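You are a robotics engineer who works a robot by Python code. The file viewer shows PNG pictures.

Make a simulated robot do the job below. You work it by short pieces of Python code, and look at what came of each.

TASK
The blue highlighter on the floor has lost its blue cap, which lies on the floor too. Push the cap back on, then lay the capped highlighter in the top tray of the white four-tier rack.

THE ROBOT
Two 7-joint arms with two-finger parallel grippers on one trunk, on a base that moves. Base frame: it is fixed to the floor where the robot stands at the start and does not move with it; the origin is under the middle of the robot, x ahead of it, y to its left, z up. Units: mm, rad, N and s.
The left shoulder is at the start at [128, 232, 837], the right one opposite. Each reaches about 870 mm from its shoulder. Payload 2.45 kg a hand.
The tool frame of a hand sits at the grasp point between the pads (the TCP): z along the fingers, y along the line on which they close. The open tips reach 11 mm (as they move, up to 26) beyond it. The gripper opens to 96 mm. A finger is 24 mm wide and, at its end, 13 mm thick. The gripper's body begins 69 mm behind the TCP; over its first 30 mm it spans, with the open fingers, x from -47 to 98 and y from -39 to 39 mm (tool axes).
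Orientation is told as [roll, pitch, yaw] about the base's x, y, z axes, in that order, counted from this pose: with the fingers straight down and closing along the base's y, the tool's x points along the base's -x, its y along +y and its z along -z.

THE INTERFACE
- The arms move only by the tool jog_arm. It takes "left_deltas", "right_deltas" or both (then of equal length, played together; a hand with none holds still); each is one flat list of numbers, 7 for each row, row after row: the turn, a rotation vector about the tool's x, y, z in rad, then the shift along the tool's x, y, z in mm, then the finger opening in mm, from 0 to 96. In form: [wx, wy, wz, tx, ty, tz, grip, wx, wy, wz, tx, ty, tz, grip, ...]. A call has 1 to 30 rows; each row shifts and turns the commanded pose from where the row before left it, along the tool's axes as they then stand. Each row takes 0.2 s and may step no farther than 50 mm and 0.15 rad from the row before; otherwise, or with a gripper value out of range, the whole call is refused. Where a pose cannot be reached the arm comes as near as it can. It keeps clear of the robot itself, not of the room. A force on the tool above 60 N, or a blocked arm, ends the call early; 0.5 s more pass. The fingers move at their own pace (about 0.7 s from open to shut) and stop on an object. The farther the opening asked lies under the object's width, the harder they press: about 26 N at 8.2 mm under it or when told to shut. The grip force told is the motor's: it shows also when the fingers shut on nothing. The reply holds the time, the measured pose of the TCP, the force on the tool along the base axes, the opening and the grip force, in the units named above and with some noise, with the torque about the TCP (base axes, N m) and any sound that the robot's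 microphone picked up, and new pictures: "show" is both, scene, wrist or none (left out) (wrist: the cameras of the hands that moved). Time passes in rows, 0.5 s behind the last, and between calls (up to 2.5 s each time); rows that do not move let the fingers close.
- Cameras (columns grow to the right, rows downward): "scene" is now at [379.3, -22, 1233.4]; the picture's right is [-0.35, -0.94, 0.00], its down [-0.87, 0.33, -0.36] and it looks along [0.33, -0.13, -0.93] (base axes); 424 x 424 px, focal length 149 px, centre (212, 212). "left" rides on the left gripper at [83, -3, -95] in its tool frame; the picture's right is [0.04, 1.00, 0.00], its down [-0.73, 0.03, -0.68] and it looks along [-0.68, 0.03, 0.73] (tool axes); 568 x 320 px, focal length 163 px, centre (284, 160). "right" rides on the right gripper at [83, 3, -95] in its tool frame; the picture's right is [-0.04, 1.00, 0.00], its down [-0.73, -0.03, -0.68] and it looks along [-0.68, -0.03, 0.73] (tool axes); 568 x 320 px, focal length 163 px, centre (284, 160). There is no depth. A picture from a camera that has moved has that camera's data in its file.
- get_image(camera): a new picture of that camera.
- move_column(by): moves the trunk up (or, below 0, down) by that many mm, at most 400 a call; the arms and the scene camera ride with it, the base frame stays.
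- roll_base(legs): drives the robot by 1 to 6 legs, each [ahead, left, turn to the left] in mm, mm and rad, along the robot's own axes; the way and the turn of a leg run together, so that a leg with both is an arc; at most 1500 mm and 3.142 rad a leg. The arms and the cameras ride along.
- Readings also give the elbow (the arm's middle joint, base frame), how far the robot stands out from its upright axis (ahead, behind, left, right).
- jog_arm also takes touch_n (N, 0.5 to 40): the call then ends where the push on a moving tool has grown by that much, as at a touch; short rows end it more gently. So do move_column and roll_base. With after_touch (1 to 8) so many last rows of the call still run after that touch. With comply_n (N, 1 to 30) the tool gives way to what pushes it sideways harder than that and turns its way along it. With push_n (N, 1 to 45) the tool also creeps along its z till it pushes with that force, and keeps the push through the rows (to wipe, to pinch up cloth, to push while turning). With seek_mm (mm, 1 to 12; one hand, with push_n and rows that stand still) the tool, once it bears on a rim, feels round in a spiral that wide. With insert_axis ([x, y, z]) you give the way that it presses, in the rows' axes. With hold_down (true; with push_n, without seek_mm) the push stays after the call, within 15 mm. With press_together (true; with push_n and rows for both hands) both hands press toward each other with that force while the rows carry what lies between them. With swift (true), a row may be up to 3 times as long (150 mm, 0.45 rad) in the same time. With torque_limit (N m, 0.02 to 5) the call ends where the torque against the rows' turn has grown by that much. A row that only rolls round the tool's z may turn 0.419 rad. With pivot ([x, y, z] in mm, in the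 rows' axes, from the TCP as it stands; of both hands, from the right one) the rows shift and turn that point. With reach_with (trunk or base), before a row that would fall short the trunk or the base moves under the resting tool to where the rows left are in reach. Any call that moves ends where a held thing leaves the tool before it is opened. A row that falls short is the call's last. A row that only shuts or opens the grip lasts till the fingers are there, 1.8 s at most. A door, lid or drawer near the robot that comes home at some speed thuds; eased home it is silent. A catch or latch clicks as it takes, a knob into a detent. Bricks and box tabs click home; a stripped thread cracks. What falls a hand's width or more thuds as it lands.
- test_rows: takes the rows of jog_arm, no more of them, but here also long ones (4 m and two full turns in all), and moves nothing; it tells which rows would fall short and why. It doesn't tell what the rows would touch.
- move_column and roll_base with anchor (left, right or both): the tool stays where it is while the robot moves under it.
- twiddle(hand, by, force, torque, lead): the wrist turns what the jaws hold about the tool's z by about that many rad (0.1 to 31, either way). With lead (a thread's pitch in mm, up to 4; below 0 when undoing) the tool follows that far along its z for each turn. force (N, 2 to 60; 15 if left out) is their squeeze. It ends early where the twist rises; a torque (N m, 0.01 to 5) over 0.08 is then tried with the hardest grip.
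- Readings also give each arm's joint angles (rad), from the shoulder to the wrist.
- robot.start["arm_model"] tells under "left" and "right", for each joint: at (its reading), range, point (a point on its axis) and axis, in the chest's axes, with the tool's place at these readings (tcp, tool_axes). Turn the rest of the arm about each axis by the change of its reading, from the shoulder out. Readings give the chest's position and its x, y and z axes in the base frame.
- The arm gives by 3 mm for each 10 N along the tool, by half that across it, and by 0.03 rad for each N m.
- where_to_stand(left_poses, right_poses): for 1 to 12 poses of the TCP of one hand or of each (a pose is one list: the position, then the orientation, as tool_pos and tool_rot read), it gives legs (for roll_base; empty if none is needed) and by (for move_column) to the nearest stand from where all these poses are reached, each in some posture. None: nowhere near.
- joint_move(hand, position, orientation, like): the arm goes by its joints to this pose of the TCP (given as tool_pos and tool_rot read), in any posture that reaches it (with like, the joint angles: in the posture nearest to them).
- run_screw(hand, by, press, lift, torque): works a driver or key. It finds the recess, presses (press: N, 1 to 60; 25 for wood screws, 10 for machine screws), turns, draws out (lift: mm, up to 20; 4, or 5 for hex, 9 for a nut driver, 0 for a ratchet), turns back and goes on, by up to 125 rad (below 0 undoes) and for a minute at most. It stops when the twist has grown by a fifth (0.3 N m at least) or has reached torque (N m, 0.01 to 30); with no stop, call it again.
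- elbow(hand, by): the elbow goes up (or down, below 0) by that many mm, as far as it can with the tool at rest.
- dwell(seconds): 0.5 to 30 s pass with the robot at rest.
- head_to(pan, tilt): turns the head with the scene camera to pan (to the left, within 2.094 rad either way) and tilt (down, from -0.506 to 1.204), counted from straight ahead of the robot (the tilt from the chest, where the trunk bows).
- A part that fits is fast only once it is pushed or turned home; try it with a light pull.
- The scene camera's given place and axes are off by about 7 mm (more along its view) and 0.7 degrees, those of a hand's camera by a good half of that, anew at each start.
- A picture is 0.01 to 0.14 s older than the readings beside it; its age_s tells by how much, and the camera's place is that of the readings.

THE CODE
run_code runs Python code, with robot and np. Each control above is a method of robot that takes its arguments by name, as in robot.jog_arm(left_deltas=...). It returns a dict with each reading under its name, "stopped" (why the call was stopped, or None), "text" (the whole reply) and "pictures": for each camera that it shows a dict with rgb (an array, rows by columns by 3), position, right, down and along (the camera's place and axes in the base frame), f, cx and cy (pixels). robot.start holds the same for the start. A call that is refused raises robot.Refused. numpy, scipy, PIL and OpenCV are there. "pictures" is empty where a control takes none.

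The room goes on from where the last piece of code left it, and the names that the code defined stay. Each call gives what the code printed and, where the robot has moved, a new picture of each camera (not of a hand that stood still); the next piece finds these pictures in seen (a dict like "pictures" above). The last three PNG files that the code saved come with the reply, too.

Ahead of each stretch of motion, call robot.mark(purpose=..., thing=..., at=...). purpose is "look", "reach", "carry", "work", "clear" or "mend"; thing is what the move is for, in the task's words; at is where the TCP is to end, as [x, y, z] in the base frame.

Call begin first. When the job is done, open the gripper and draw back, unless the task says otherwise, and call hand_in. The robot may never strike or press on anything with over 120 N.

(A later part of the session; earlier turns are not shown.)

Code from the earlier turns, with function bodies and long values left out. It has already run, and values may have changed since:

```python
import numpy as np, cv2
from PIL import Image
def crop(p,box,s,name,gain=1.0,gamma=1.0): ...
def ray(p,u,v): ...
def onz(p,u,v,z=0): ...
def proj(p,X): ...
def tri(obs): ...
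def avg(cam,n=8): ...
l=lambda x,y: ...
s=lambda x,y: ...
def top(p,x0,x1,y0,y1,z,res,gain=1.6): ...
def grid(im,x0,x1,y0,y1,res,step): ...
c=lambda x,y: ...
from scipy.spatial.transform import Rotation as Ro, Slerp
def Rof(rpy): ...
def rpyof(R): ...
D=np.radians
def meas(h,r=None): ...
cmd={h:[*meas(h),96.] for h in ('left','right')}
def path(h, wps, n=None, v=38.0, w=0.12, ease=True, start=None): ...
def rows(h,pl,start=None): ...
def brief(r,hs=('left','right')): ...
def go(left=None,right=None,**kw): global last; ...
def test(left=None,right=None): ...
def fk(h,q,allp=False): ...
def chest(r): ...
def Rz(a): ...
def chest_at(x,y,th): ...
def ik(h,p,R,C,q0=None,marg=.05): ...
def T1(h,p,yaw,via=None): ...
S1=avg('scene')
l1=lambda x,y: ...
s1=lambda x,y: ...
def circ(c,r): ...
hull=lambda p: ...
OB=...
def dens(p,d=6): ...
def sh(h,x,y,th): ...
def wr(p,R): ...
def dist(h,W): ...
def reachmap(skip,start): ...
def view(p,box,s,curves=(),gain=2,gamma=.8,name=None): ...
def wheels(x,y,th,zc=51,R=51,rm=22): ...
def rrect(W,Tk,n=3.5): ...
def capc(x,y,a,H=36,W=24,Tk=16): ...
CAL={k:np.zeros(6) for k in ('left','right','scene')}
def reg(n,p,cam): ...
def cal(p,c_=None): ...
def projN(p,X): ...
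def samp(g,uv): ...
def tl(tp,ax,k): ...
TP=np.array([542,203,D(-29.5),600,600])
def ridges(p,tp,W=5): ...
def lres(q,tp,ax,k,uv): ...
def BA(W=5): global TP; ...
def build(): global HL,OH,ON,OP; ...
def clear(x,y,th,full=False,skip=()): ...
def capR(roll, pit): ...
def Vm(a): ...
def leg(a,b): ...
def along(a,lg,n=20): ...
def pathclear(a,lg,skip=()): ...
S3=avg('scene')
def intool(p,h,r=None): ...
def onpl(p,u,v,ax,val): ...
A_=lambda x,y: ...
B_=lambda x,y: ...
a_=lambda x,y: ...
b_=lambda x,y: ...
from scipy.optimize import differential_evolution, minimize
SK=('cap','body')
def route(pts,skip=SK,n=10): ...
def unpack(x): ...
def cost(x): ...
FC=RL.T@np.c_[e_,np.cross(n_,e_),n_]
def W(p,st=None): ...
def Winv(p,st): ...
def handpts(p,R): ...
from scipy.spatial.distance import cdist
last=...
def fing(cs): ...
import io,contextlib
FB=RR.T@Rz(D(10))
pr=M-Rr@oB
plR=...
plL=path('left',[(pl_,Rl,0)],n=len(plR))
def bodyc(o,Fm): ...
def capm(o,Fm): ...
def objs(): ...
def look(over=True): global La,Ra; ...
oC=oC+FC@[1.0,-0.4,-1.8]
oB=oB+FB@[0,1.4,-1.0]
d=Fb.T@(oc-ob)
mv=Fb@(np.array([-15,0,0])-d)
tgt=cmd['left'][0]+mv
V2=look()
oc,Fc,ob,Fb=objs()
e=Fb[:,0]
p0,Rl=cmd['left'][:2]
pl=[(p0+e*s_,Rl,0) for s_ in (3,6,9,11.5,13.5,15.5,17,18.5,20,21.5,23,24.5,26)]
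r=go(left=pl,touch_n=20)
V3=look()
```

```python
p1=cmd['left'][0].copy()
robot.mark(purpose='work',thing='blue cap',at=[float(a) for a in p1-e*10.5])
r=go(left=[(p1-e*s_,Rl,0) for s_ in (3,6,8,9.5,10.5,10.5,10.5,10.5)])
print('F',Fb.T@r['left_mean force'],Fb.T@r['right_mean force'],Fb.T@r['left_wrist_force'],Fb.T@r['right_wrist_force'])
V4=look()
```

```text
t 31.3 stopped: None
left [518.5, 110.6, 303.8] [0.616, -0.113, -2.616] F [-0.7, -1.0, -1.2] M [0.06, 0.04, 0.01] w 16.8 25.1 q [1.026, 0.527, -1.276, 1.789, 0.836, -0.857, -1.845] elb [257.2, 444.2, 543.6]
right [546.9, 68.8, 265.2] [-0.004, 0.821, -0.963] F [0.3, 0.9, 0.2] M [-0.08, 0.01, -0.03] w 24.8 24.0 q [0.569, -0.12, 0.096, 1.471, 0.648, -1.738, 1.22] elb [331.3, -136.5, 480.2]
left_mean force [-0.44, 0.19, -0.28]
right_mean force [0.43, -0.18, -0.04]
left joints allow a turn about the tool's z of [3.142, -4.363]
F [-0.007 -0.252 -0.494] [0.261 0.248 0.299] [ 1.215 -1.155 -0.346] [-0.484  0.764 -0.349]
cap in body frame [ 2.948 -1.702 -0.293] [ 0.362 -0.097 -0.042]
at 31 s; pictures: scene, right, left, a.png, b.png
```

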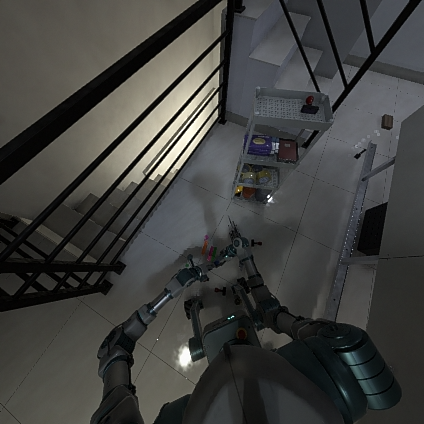

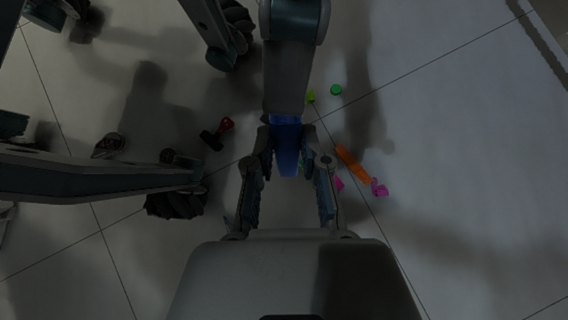

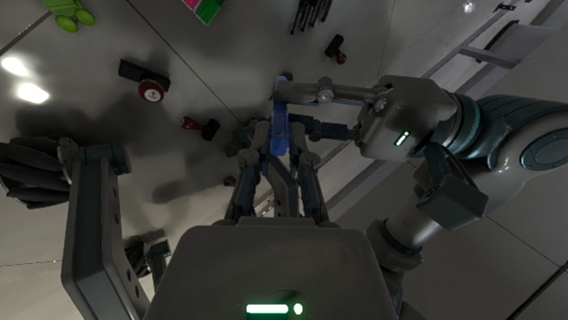

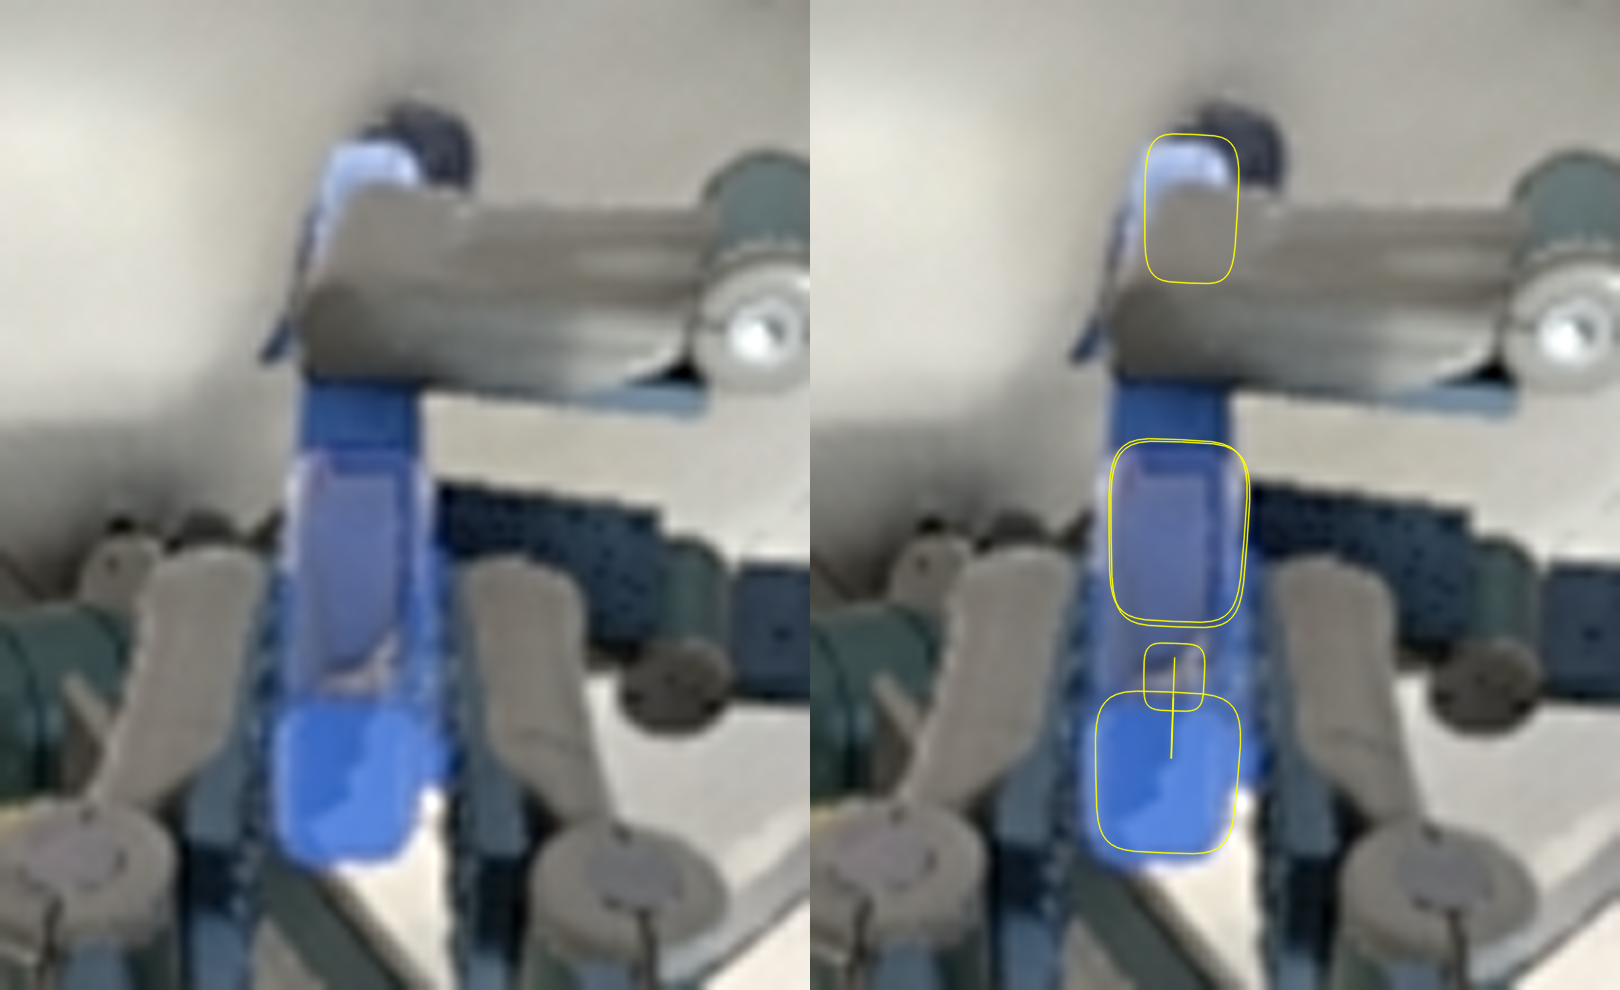

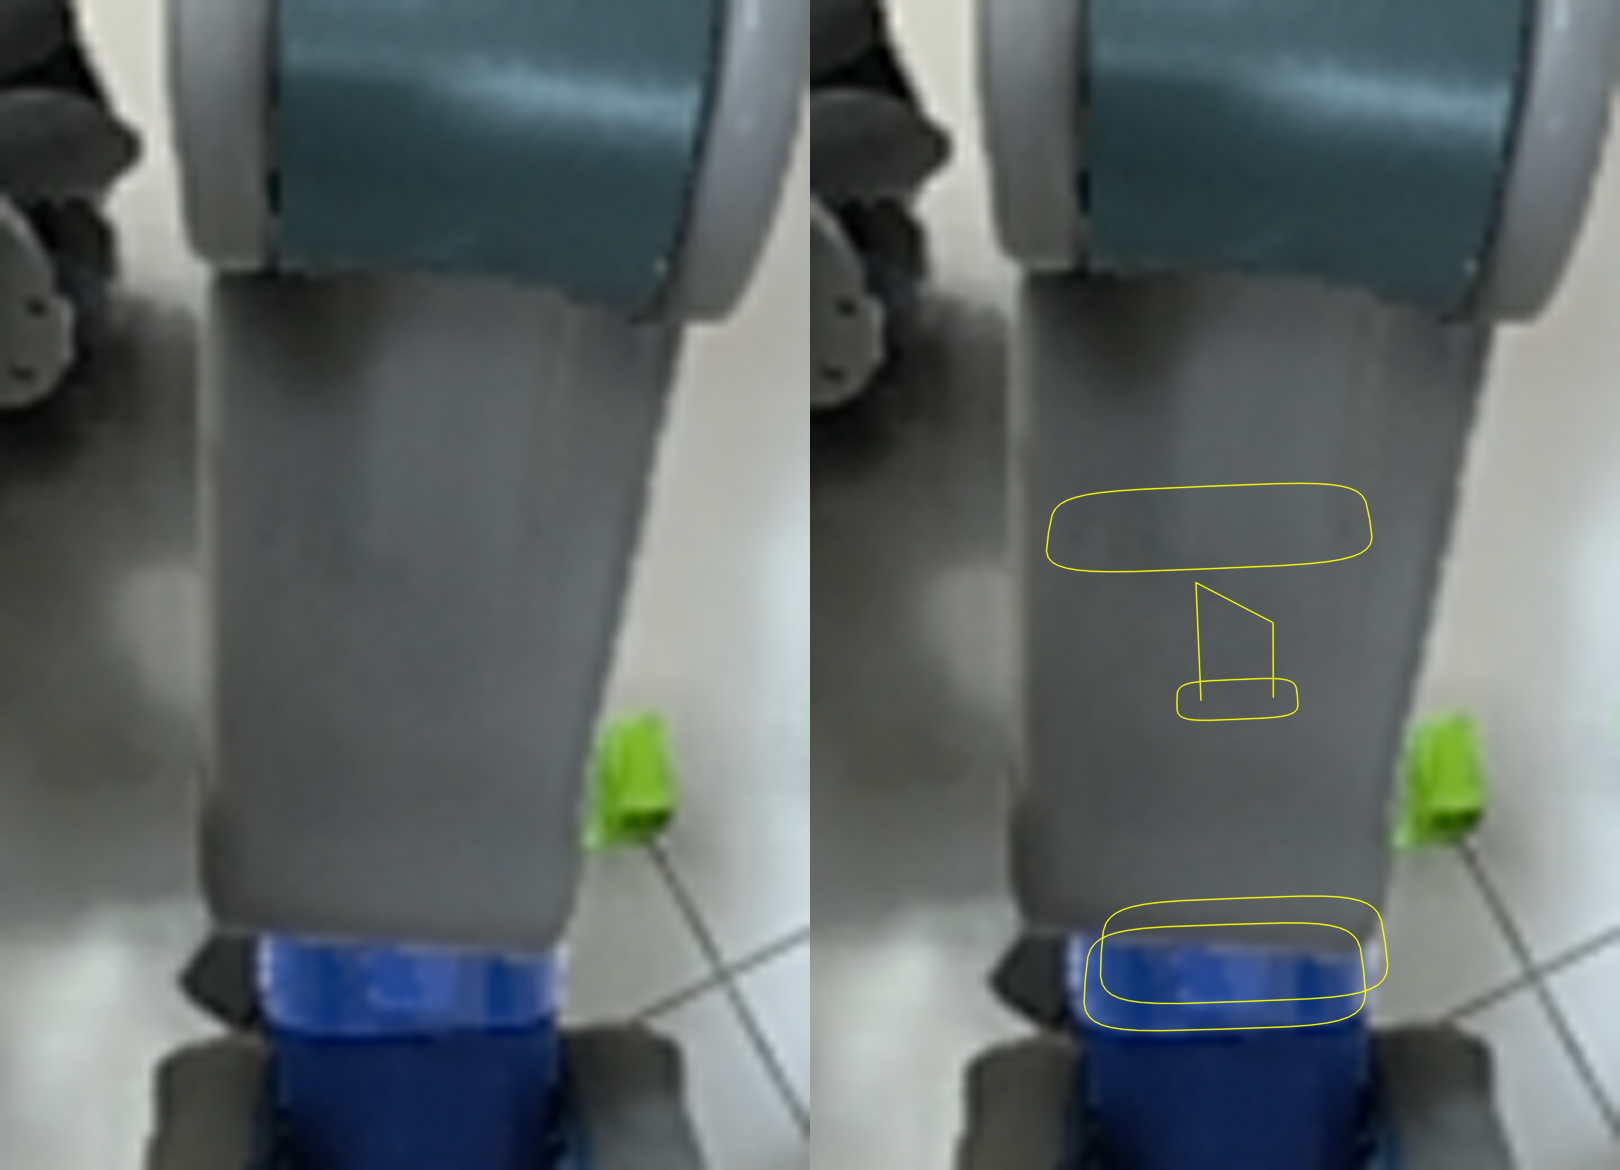

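```python
r=go(left=[(p1-e*s_,Rl,0) for s_ in (12,13.5,13.5,13.5,13.5)])
print('F',Fb.T@r['left_mean force'],Fb.T@r['right_mean force'],Fb.T@r['left_wrist_force'],Fb.T@r['right_wrist_force'])
V5=look()
Image.fromarray(np.hstack([view(V[1],(262,100,312,140),9,gain=2.6) for V in (V2,V3,V5)])).save('b.png')
Image.fromarray(np.hstack([view(V[0],(255,90,305,130),9,gain=2.6) for V in (V2,V3,V5)])).save('a.png')
```

```text
t 32.4 stopped: None
left [518.2, 112.2, 305.2] [0.613, -0.113, -2.616] F [0.1, -2.5, -5.0] M [0.14, 0.1, 0.05] w 16.8 25.2 q [1.026, 0.531, -1.274, 1.794, 0.836, -0.862, -1.841] elb [255.5, 446.0, 545.4]
right [545.8, 68.7, 266.1] [-0.002, 0.824, -0.962] F [-0.9, 2.7, 3.5] M [0.0, -0.01, -0.05] w 24.8 23.7 q [0.569, -0.122, 0.096, 1.473, 0.649, -1.74, 1.222] elb [329.1, -133.6, 482.7]
left_mean force [1.08, -2.63, -4.34]
right_mean force [-1.18, 2.54, 4.69]
left joints allow a turn about the tool's z of [3.142, -4.538]
F [ 5.142 -0.655 -0.226] [-5.42   0.523  0.441] [ 5.293 -1.386 -1.151] [-4.427  0.837 -0.22 ]
cap in body frame [ 2.063 -0.081 -0.956] [ 0.319 -0.099 -0.09 ]
at 32 s; pictures: scene, b.png, a.png
```

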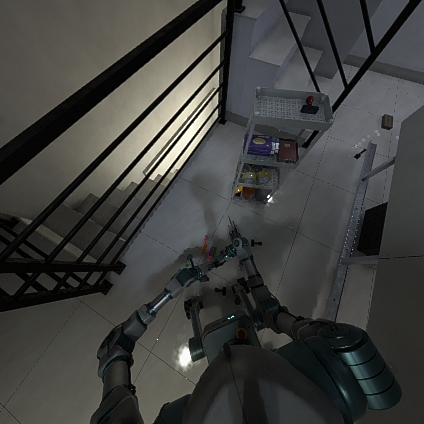

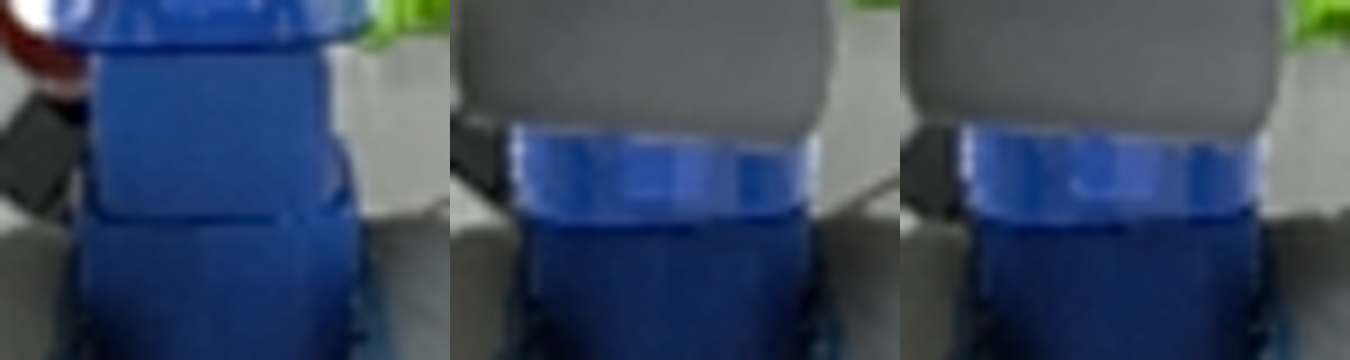

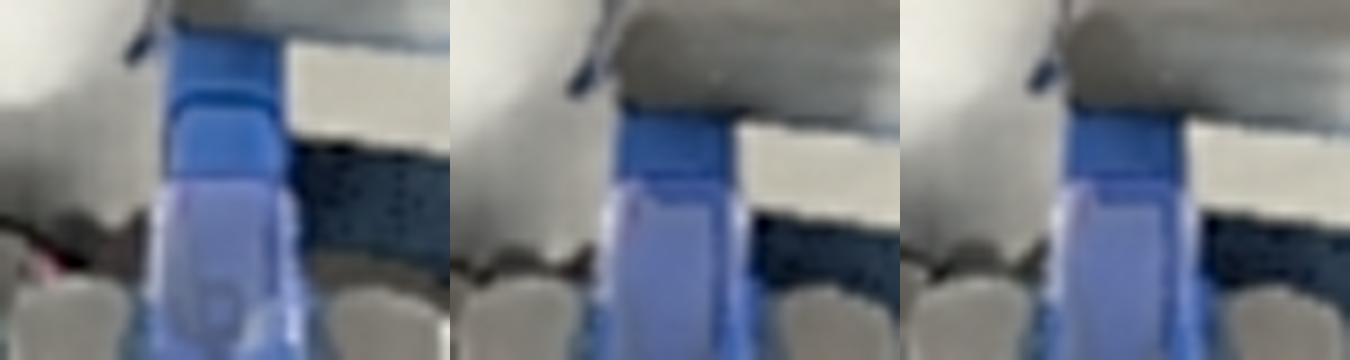

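```python
pl=[(p1-e*11,Rl,g) for g in (20,40)]+[(p1-e*11,Rl,44)]
pLrest=p1-e*110+np.array([-15,35,-40])
robot.mark(purpose='clear',thing='blue cap',at=[float(a) for a in pLrest])
r=go(left=pl)
assert r['left_gripper_width']>35
now=np.array(last['robot x, y, heading'])
Rr2=Rz(now[2]+D(-58))@FB.T;pr2=W([460,-260,400])
plR=path('right',[(cmd['right'][0]+Rz(now[2])@[8,-35,-10],cmd['right'][1],0),(pr2,Rr2,0)],v=36,w=.13)
plL=path('left',[(p1-e*55,Rl,50),(pLrest,Rl,70)],n=6);plL+=[plL[-1]]*(len(plR)+1-6);plR=[tuple(cmd['right'])]+plR
print([int(cdist(handpts(*a[:2]),handpts(*b[:2])).min()) for a,b in zip(plL,plR)])
print([(a[1].T@((b[0]+b[1]@(oB-FB[:,0]*38))-a[0])).round() for a,b in zip(plL,plR)][:6])
t=robot.test_rows(left_deltas=rows('left',plL),right_deltas=rows('right',plR))['text'];print(t)
if 'every row' in t:
    robot.mark(purpose='carry',thing='capped blue highlighter',at=[float(a) for a in pr2])
    r=go(left=plL,right=plR)
    La=avg('left');La['cam']='left';Ra=avg('right');Ra['cam']='right'
    view(Ra,(240,50,330,190),8,name='b.png',gain=2.4);crop(La,(0,0,568,320),3,'a.png',2.2,0.75)
```

```text
t 33.3 stopped: None
left [520.8, 109.6, 304.2] [0.613, -0.116, -2.617] F [0.0, 0.3, 0.1] M [0.05, 0.0, 0.04] w 43.7 0.1 q [1.028, 0.524, -1.276, 1.787, 0.838, -0.86, -1.843] elb [260.1, 442.4, 545.3]
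right [547.2, 68.1, 264.5] [-0.001, 0.824, -0.962] F [-0.3, 0.5, -0.2] M [0.0, 0.01, 0.0] w 24.8 23.9 q [0.569, -0.12, 0.096, 1.47, 0.649, -1.738, 1.218] elb [332.1, -133.0, 481.9]
left_mean force [0.44, -0.11, 0.0]
right_mean force [-0.38, -0.23, -0.15]
left joints allow a turn about the tool's z of [3.142, -4.363]
[61, 94, 130, 165, 199, 225, 237, 249, 261, 270, 280]
[array([ 4., -2., 19.]), array([ 7., 14., 51.]), array([ 7., 42., 80.]), array([  3.,  77., 100.]), array([ -2., 112., 113.]), array([ -7., 144., 124.])]
every row is in reach
t 36.0 stopped: None
left [470.2, 193.0, 346.3] [0.612, -0.113, -2.612] F [-0.6, 0.7, 0.2] M [0.01, 0.01, 0.02] w 69.5 0.1 q [1.007, 0.829, -1.234, 2.042, 0.942, -0.834, -1.878] elb [203.4, 518.1, 594.4]
right [639.5, -98.6, 400.9] [-0.002, -0.139, -0.684] F [-0.5, 0.4, -0.6] M [0.0, -0.03, 0.03] w 24.8 24.2 q [0.576, 0.271, -0.171, 2.124, 0.145, -2.005, 1.265] elb [374.9, -251.3, 490.1]
left joints allow a turn about the tool's z of [2.793, -5.934]
right joints allow a turn about the tool's z of [2.094, -5.236]
at 36 s; pictures: scene, right, left, b.png, a.png
```

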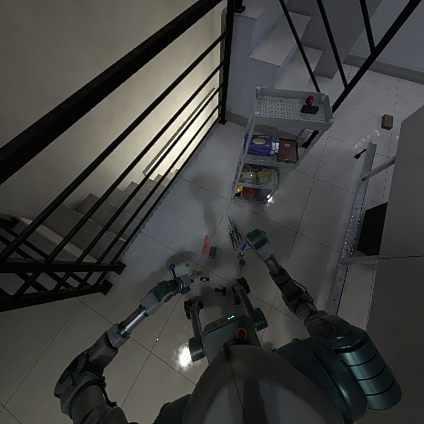

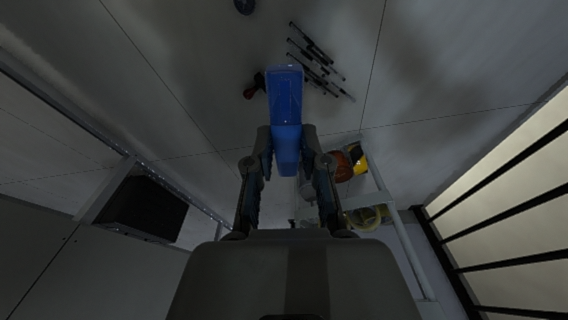

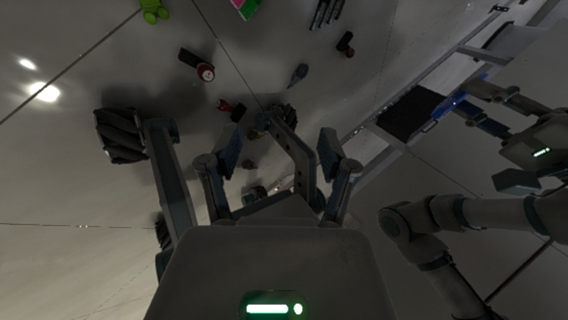

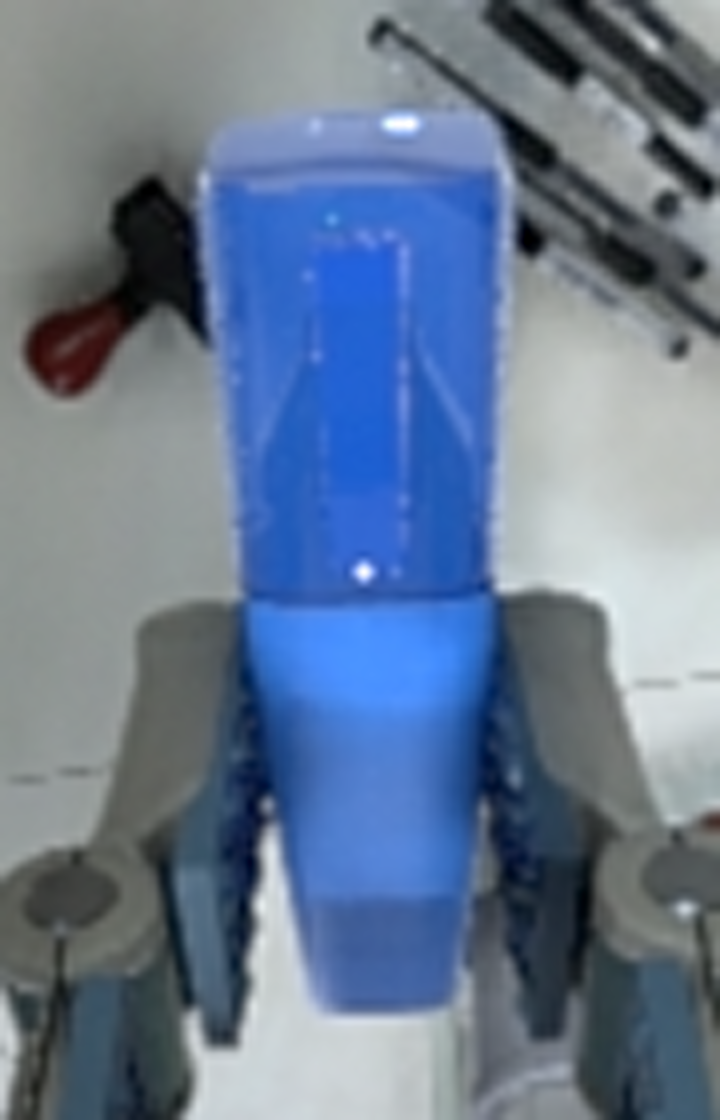

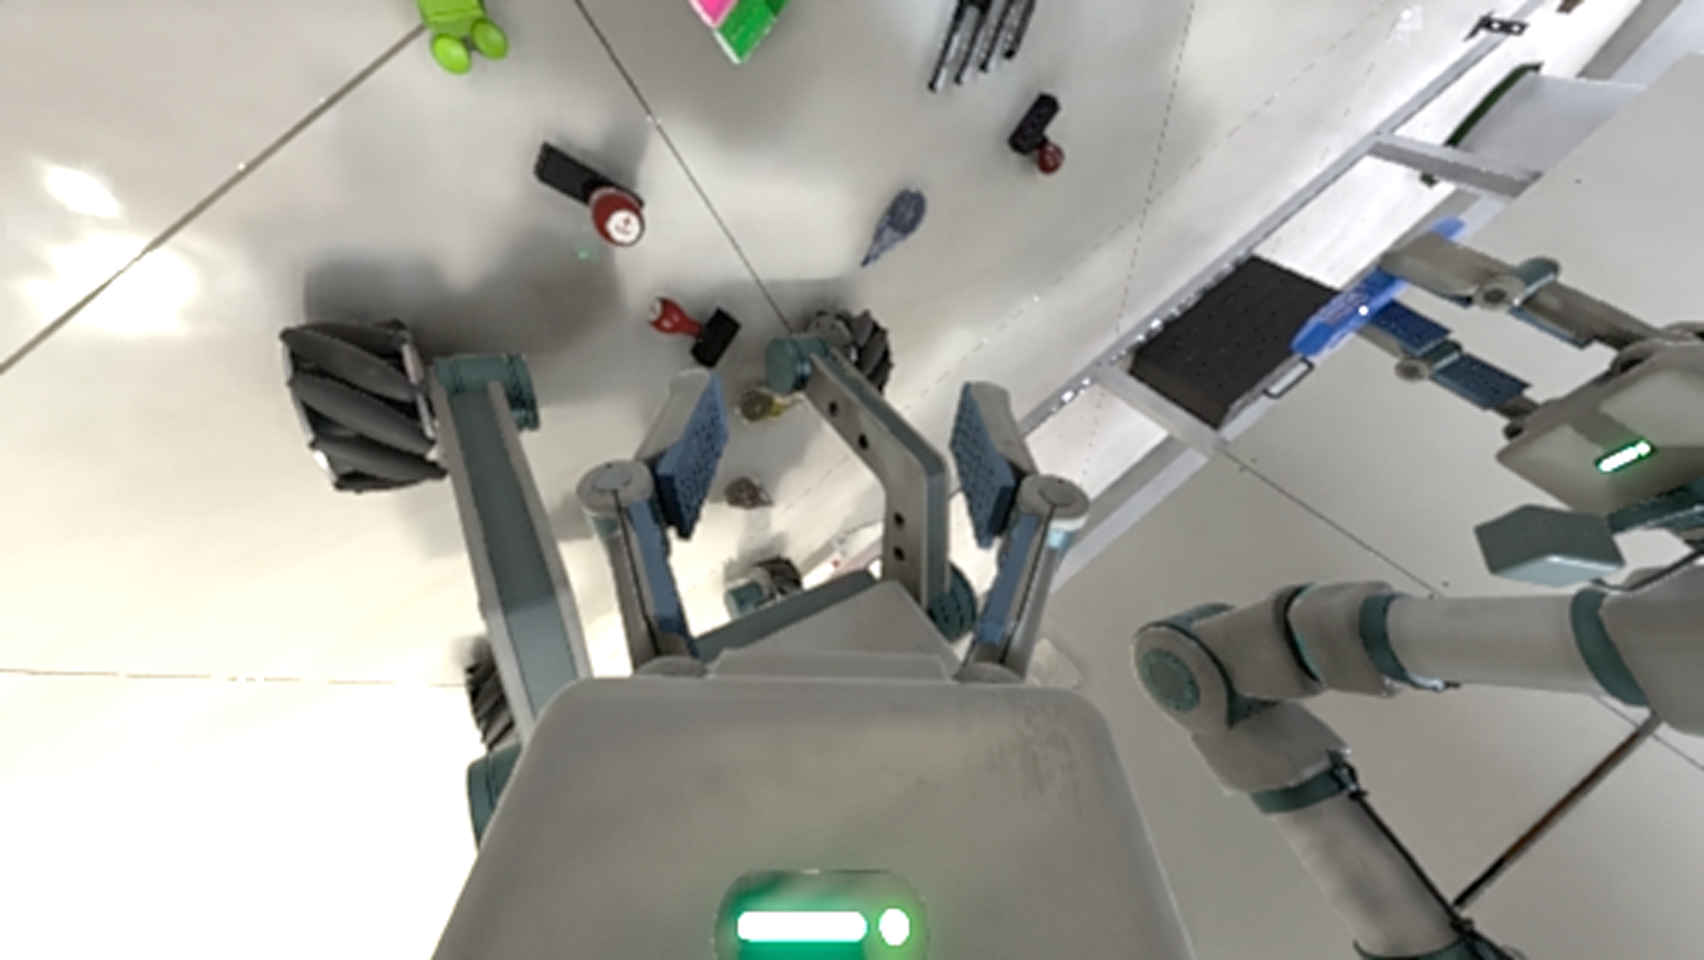

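```python
S10=avg('scene');reg('S10',S10,'scene');reg('L10',La,'left');reg('R10',Ra,'right')
with contextlib.redirect_stdout(io.StringIO()): BA(2.5)
print(CAL,TP)
now=np.array(last['robot x, y, heading']);print(now);now=np.array([120.8,-2.7,.333])
Wr=wr([1145,-205,800],Rof([0,D(-8),D(-15)]))
def cost2(x):
    p=[now]+unpack(x);c_=route(p,n=14)
    return 2.5*np.log(np.exp(-c_/2.5).sum())+.3*max(0,32-c_[-1])+.3*max(0,np.linalg.norm(sh('right',*p[-1])-Wr)-632)+.01*sum(np.linalg.norm((b-a)*[1,1,290]) for a,b in zip(p[:-1],p[1:]))
for x0 in ([140,-22,29,262,10,38],[150,-35,33,262,-10,42]):
    s_=minimize(cost2,x0,method='Nelder-Mead',options=dict(maxfev=1500,adaptive=True,initial_simplex=np.vstack([x0,np.array(x0)+np.diag([8,8,2]*2)])))
    p=[now]+unpack(s_.x);print(s_.x.round(1))
    for a,b in zip(p[:-1],p[1:]): print('    ',np.round(leg(a,b),3),pathclear(a,leg(a,b),SK),route([a,b]).round())
view(cal(La),(200,50,330,215),7,wheels(*now,zc=52,R=52,rm=28)[3:6]+wheels(*now,zc=52,R=52,rm=28)[9:]+[np.c_[np.vstack([hull(OB[k][0])]*2),np.full(2*len(hull(OB[k][0])),8)] for k in ('blu','blutip','st1','red','yel','strip')],name='a.png');
view(cal(S10),(248,80,340,140),15,name='b.png',gain=1.7);
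```

```text
{'left': array([ 2.739,  1.691, -8.594, -0.003,  0.001, -0.005]), 'right': array([-1.586,  0.727, -4.475, -0.001,  0.004, -0.001]), 'scene': array([ 2.312, -1.5  , -0.57 ,  0.004, -0.001, -0.002])} [549.006 211.216  -0.518 599.857 599.821]
[120.8    -2.5     0.332]
[138.8 -22.8  28.5 269.8  -5.6  40.7]
     [  8.366 -25.641   0.165] {'yel': 31, 'blu': 29, 'st1': 14, 'strip': 19, 'knob': 47, 'blutip': 20} [26. 24. 23. 22. 22. 21. 20. 18. 17. 16. 14.]
     [117.849 -60.401   0.212] {'yel': 59, 'blu': 15, 'st1': 14, 'strip': 19, 'knob': 47, 'blutip': 11, 'wall': 69, 'hl': 31, 'pens': 63, 'st2': 65} [14. 16. 16. 14. 13. 14. 16. 20. 27. 39. 32.]
[160.  -34.3  34.  267.  -14.2  42.5]
     [ 20.996 -45.912   0.26 ] {'yel': 31, 'blu': 21, 'st1': 14, 'strip': 20, 'knob': 47, 'blutip': 14, 'wall': 57} [26. 24. 23. 22. 21. 19. 15. 15. 16. 15. 15.]
     [ 96.573 -50.507   0.149] {'blu': 17, 'st1': 14, 'strip': 32, 'wall': 57, 'knob': 47, 'blutip': 13, 'hl': 31, 'pens': 66} [15. 17. 16. 14. 16. 18. 21. 25. 32. 41. 32.]
at 36 s; pictures: a.png, b.png
```

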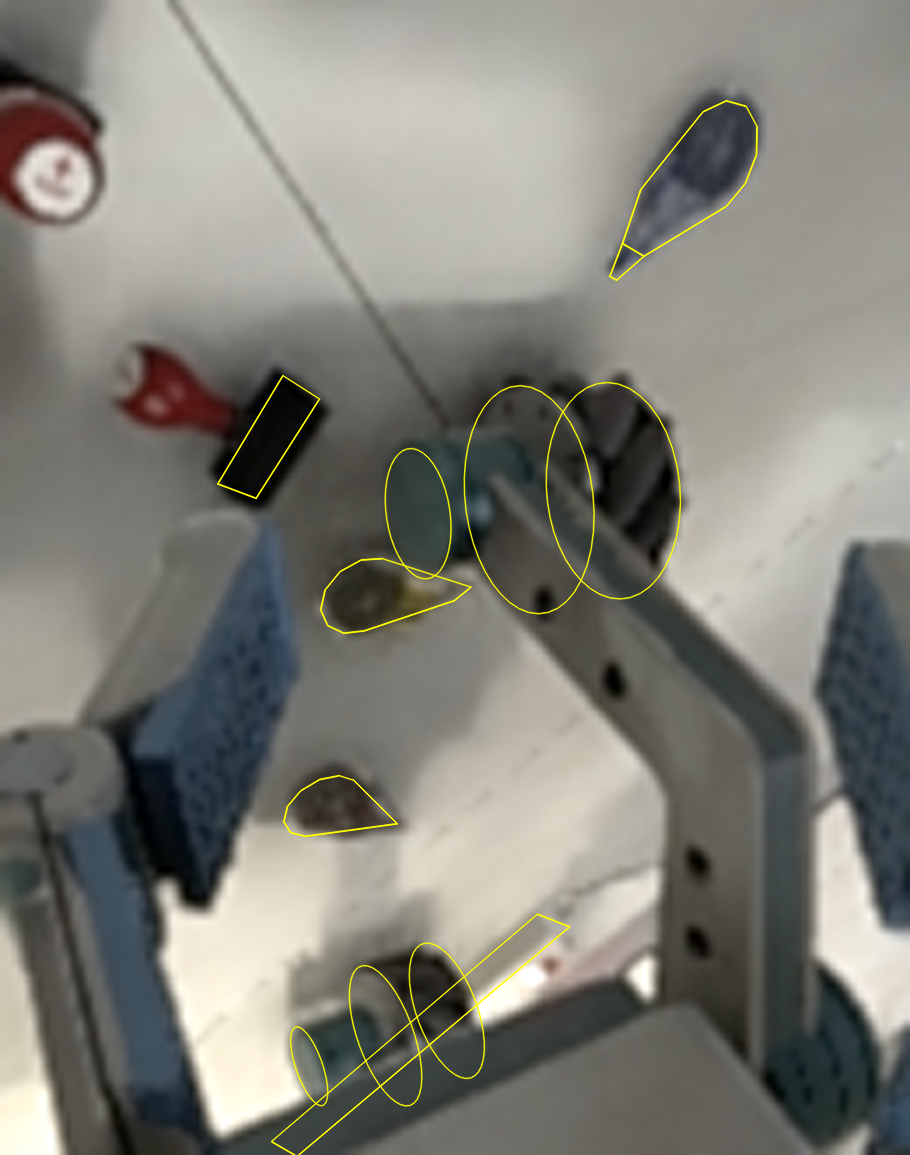

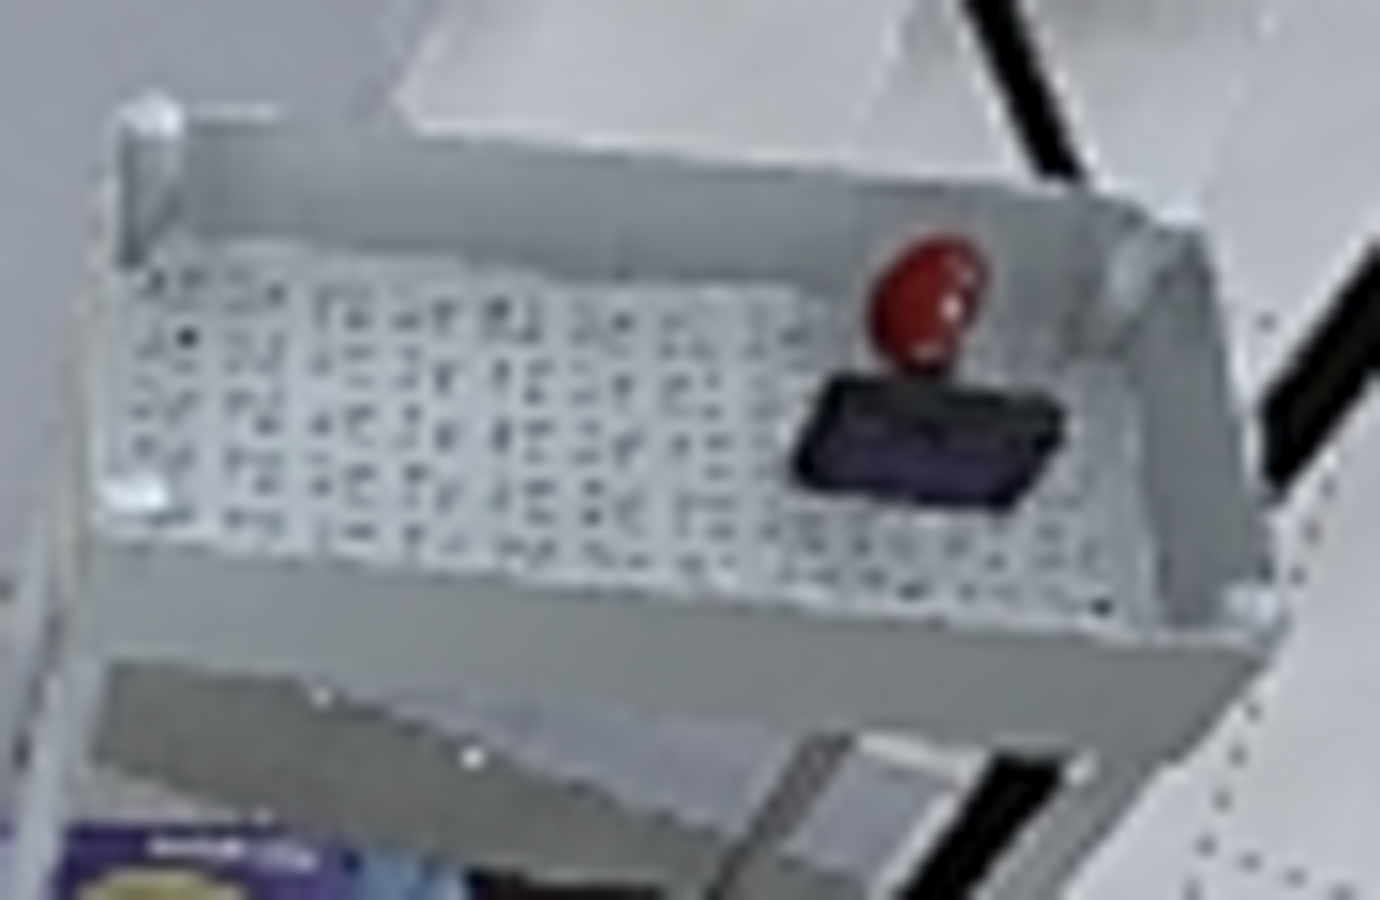

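```python
lg=leg(now,np.array([159.5,-33.5,D(33.7)]));print(lg,pathclear(now,lg,SK))
robot.mark(purpose='carry',thing='capped blue highlighter',at=[1140,-205,778])
r=robot.roll_base(legs=[lg]);last=r;brief(r);now=np.array(r['robot x, y, heading']);print(now,clear(*now,True,SK))
def gate():
    La=avg('left');La['cam']='left';w_=wheels(*now,zc=52,R=52,rm=28)
    view(cal(La),(190,40,340,215),6,w_[3:6]+[np.c_[np.vstack([hull(OB[k][0])]*2),np.full(2*len(hull(OB[k][0])),8)] for k in ('blu','blutip','st1','red','yel','hl','st2')],name='a.png')
gate()
```

```text
[21.034319201160784, -44.913306454310316, 0.2551759579220891] {'yel': 31, 'blu': 21, 'st1': 14, 'strip': 21, 'knob': 47, 'blutip': 14, 'wall': 57}
t 37.4 stopped: None
left [448.5, 243.6, 347.3] [0.611, -0.11, -2.356] F [0.2, -0.4, -1.0] M [0.01, 0.0, -0.04] w 69.5 0.1 q [1.007, 0.829, -1.234, 2.042, 0.942, -0.834, -1.878] elb [105.1, 489.8, 594.2]
right [686.0, 4.6, 400.8] [-0.002, -0.137, -0.428] F [0.4, 1.2, -0.6] M [0.04, 0.02, 0.04] w 24.8 23.9 q [0.576, 0.269, -0.169, 2.124, 0.147, -2.004, 1.265] elb [471.0, -211.7, 490.6]
[158.2  -32.8    0.58] {'blu': 24, 'st1': 15, 'strip': 28, 'wall': 57, 'knob': 48, 'blutip': 19}
at 37 s; pictures: scene, right, left, a.png
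```

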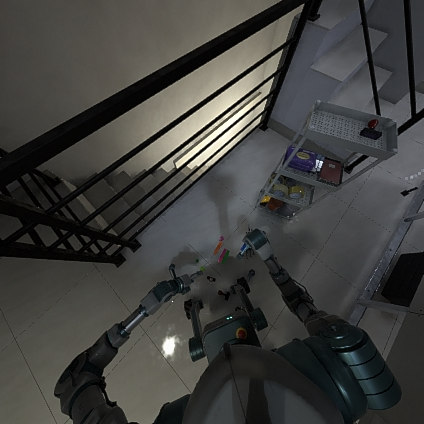

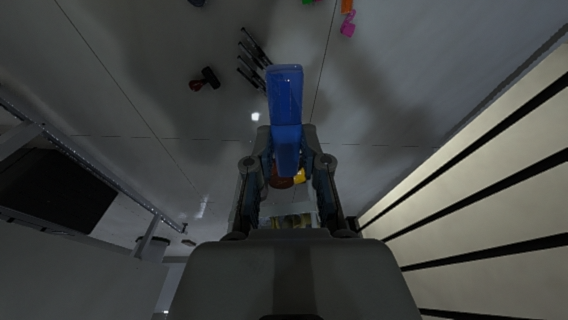

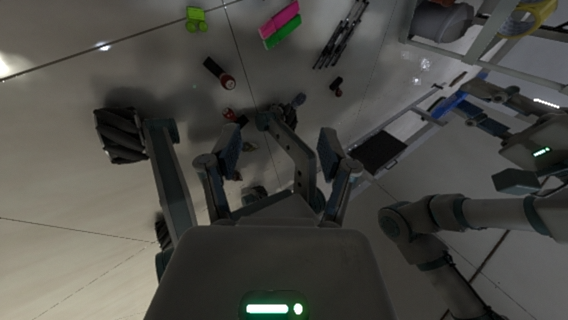

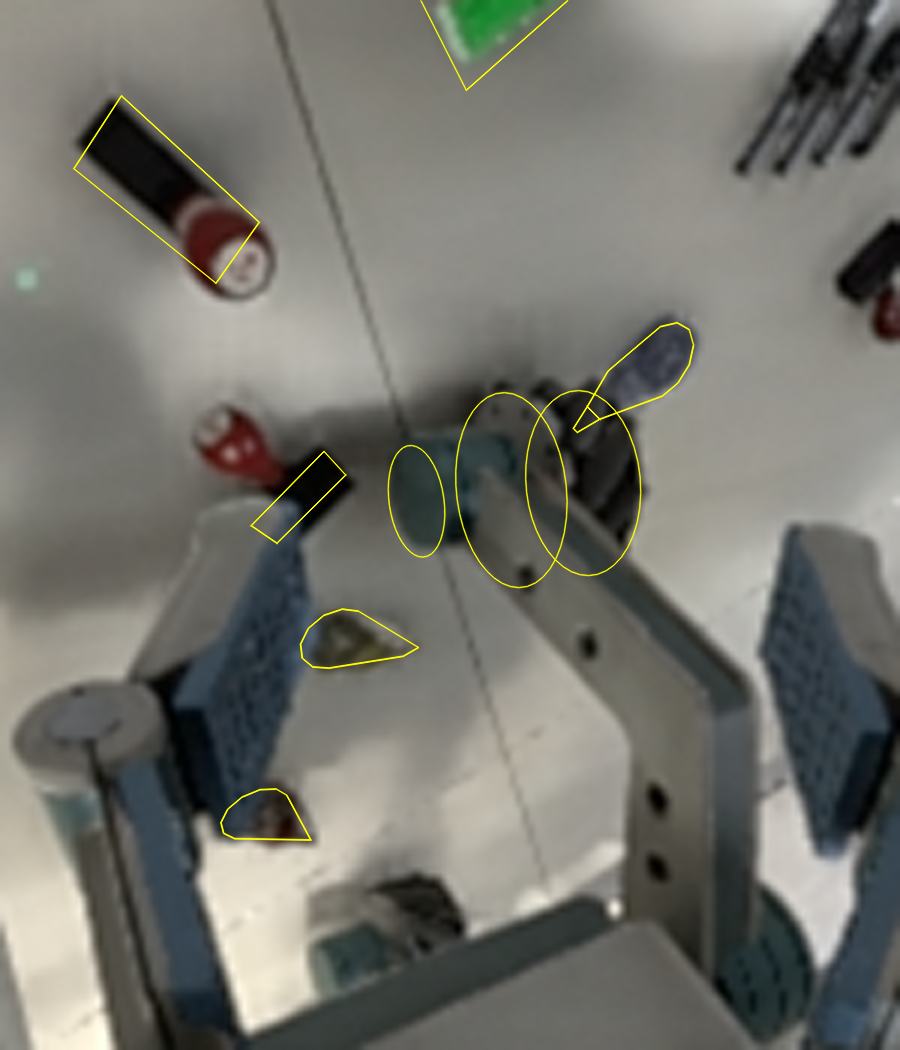

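```python
now=np.array([158.2,-32.8,.585])
x0=[265,-12,42]
s_=minimize(cost2,x0,method='Nelder-Mead',options=dict(maxfev=800,initial_simplex=np.vstack([x0,np.array(x0)+np.diag([8,8,2])])))
SC=unpack(s_.x)[0]+[-1,1.5,0];lg=leg(now,SC);pc=pathclear(now,lg,SK);print(s_.x,lg,pc,np.linalg.norm(sh('right',*SC)-Wr))
assert min(pc.values())>=12 and SC[2]<D(50)
r=robot.roll_base(legs=[lg]);last=r;brief(r);now=np.array(r['robot x, y, heading']);print(now,clear(*now,True,SK))
cmd['left'][:2]=meas('left');cmd['right'][:2]=meas('right')
gate()
S11=avg('scene');S11['cam']='scene';cS11=cal(S11);R11=avg('right');R11['cam']='right';L11=avg('left');L11['cam']='left'
u,v=proj(cS11,[1135,-245,790]).astype(int);bx=(u-60,v-50,min(424,u+65),v+60);print(bx);view(cS11,bx,10,name='b.png',gain=1.7);
```

```text
[269.839  -5.558  40.692] [105.64631296466173, -43.85140102684465, 0.12520648444143645] {'blu': 18, 'st1': 14, 'strip': 29, 'wall': 57, 'knob': 47, 'blutip': 14, 'hl': 30, 'pens': 65, 'st2': 67} 633.1868396261785
t 38.8 stopped: None
left [521.9, 306.6, 346.1] [0.612, -0.111, -2.229] F [-0.2, -0.7, -0.1] M [0.01, 0.0, 0.0] w 69.5 0.2 q [1.007, 0.829, -1.234, 2.042, 0.942, -0.834, -1.878] elb [149.8, 509.7, 595.9]
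right [786.3, 99.3, 400.5] [-0.001, -0.139, -0.301] F [-0.3, 0.1, 0.3] M [-0.01, 0.01, -0.01] w 24.8 23.5 q [0.576, 0.269, -0.169, 2.124, 0.147, -2.004, 1.265] elb [598.0, -143.9, 490.9]
[270.7    -6.6     0.711] {'blu': 50, 'st2': 64, 'pens': 62, 'hl': 31}
(np.int64(336), np.int64(112), 424, np.int64(222))
at 39 s; pictures: scene, right, left, a.png, b.png
```

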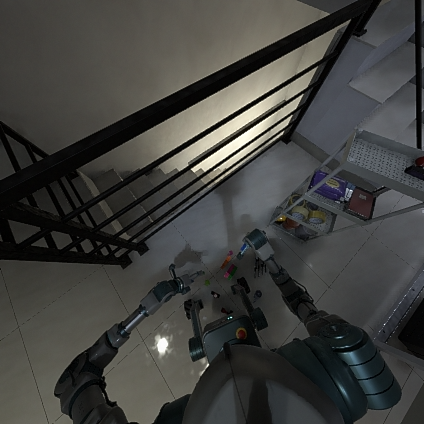

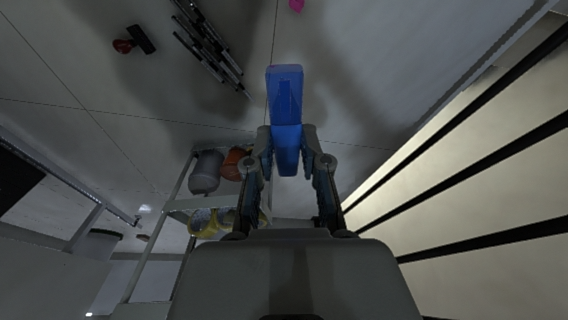

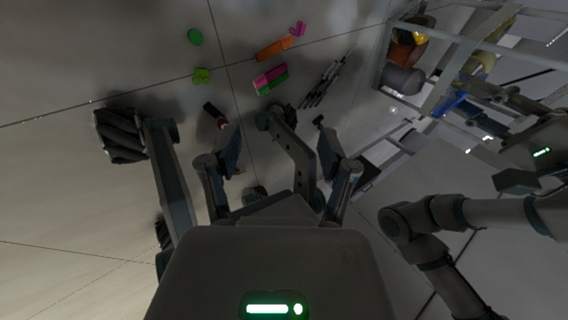

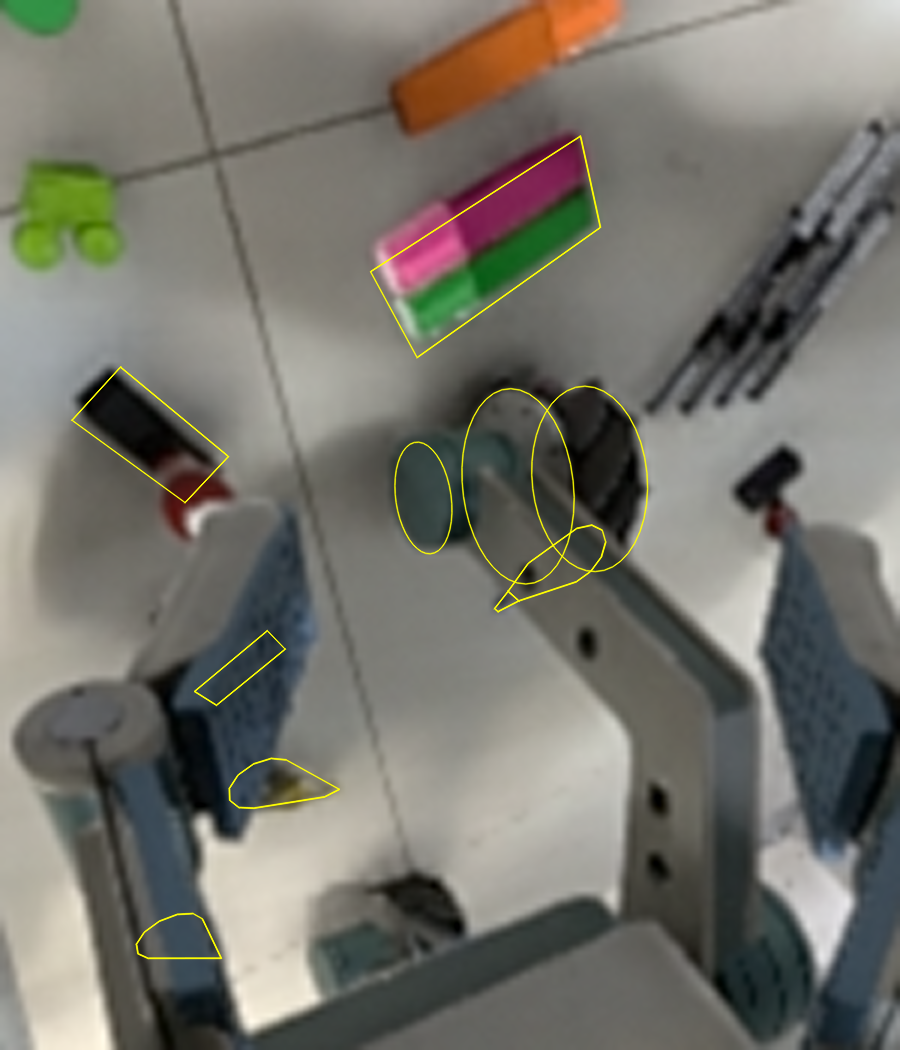

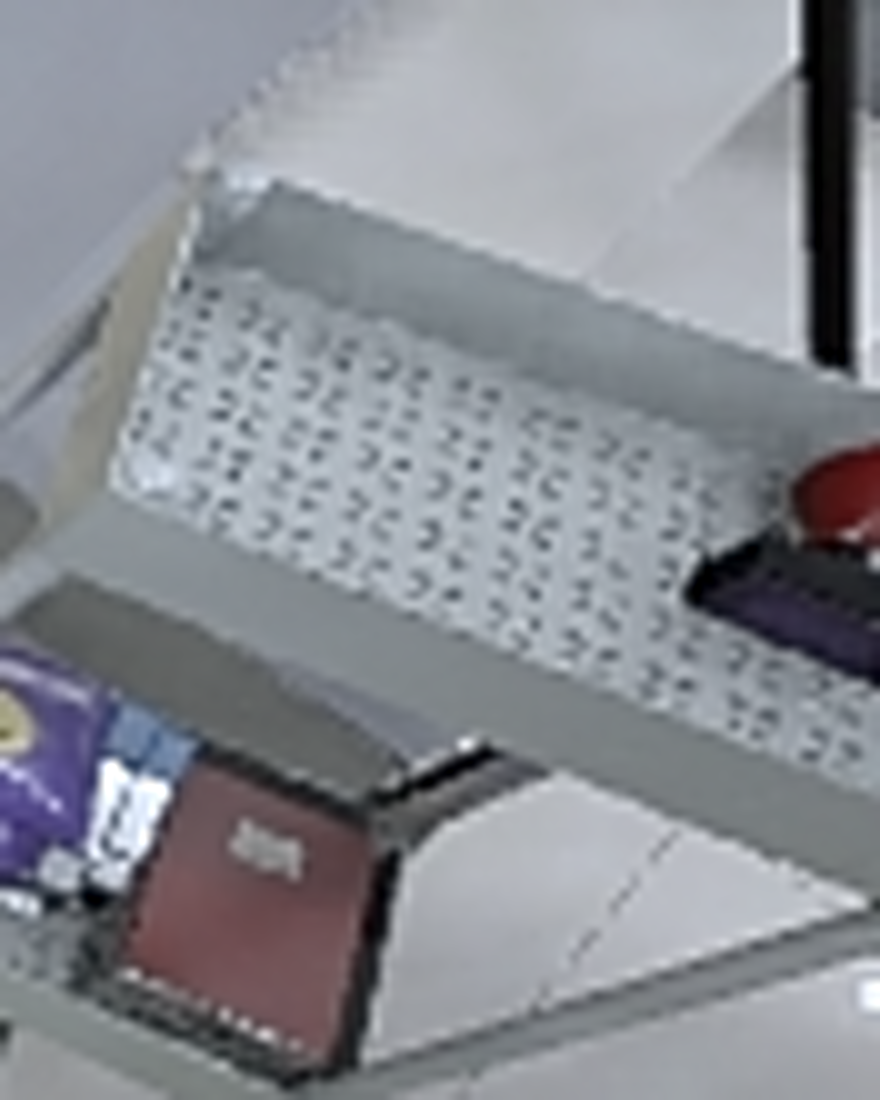

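```python
cS1,cS3,cS10=cal(S1),cal(S3),cal(S10)
C_=lambda x,y:(cS10,248+x/15,80+y/15);D_=lambda x,y:(cS11,336+x/10,112+y/10)
for n,a,b,c2,d in (('FL',(165,597),(160,628),(135,495),(155,478)),('FR',(1195,462),(1322,545),(1252,603),None),('BL',(118,237),(128,210),(152,115),(245,187)),('BR',(1068,128),(1195,143),(1175,225),None),('knob',(892,255),(968,265),(928,300),None),('BLfoot',(145,392),(138,362),(135,268),(205,265)),('stampL',(820,455),(870,487),(790,482),(682,603))):
    print(n,tri([A_(*a),B_(*b),C_(*c2)]+([D_(*d)] if d else [])))
b=(1000.,1300.,-450.,-50.)
Image.fromarray(np.vstack([np.hstack([grid(top(p,*b,z,.6,1.7),*b,.6,50) for p in (cS3,cS11)]) for z in (790,745)])).save('a.png')
b=(100.,900.,-450.,400.)
Image.fromarray(np.hstack([grid(top(p,*b,10,1.1,2.2),*b,1.1,100) for p in (cS1,cS11)])).save('b.png')
```

```text
FL (array([1089.075,  -94.688,  795.286]), [array([-0. , -0.2]), array([-0. ,  0.2]), array([0. , 0.1]), array([ 0.1, -0.1])])
FR (array([1042.417, -383.507,  794.653]), [array([ 0., -0.]), array([-0. ,  0.1]), array([-0. , -0.1])])
BL (array([1245.027, -121.977,  797.09 ]), [array([0. , 0.1]), array([-0.3, -0. ]), array([0.3, 0.4]), array([ 0.2, -0.4])])
BR (array([1186.028, -403.956,  802.01 ]), [array([0.1, 0.2]), array([-0.4,  0.4]), array([ 0.4, -0.6])])
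knob (array([1195.207, -350.41 ,  775.518]), [array([-0.,  0.]), array([0. , 0.1]), array([ 0. , -0.2])])
BLfoot (array([1210.241, -116.185,  780.381]), [array([-0.1, -1. ]), array([ 0., -0.]), array([ 0.1, -0.5]), array([-1.5,  1.5])])
stampL (array([1139.752, -305.224,  759.049]), [array([-0.1, -0.1]), array([ 0., -0.]), array([0.1, 0.2]), array([-0. , -0.1])])
at 39 s; pictures: a.png, b.png
```

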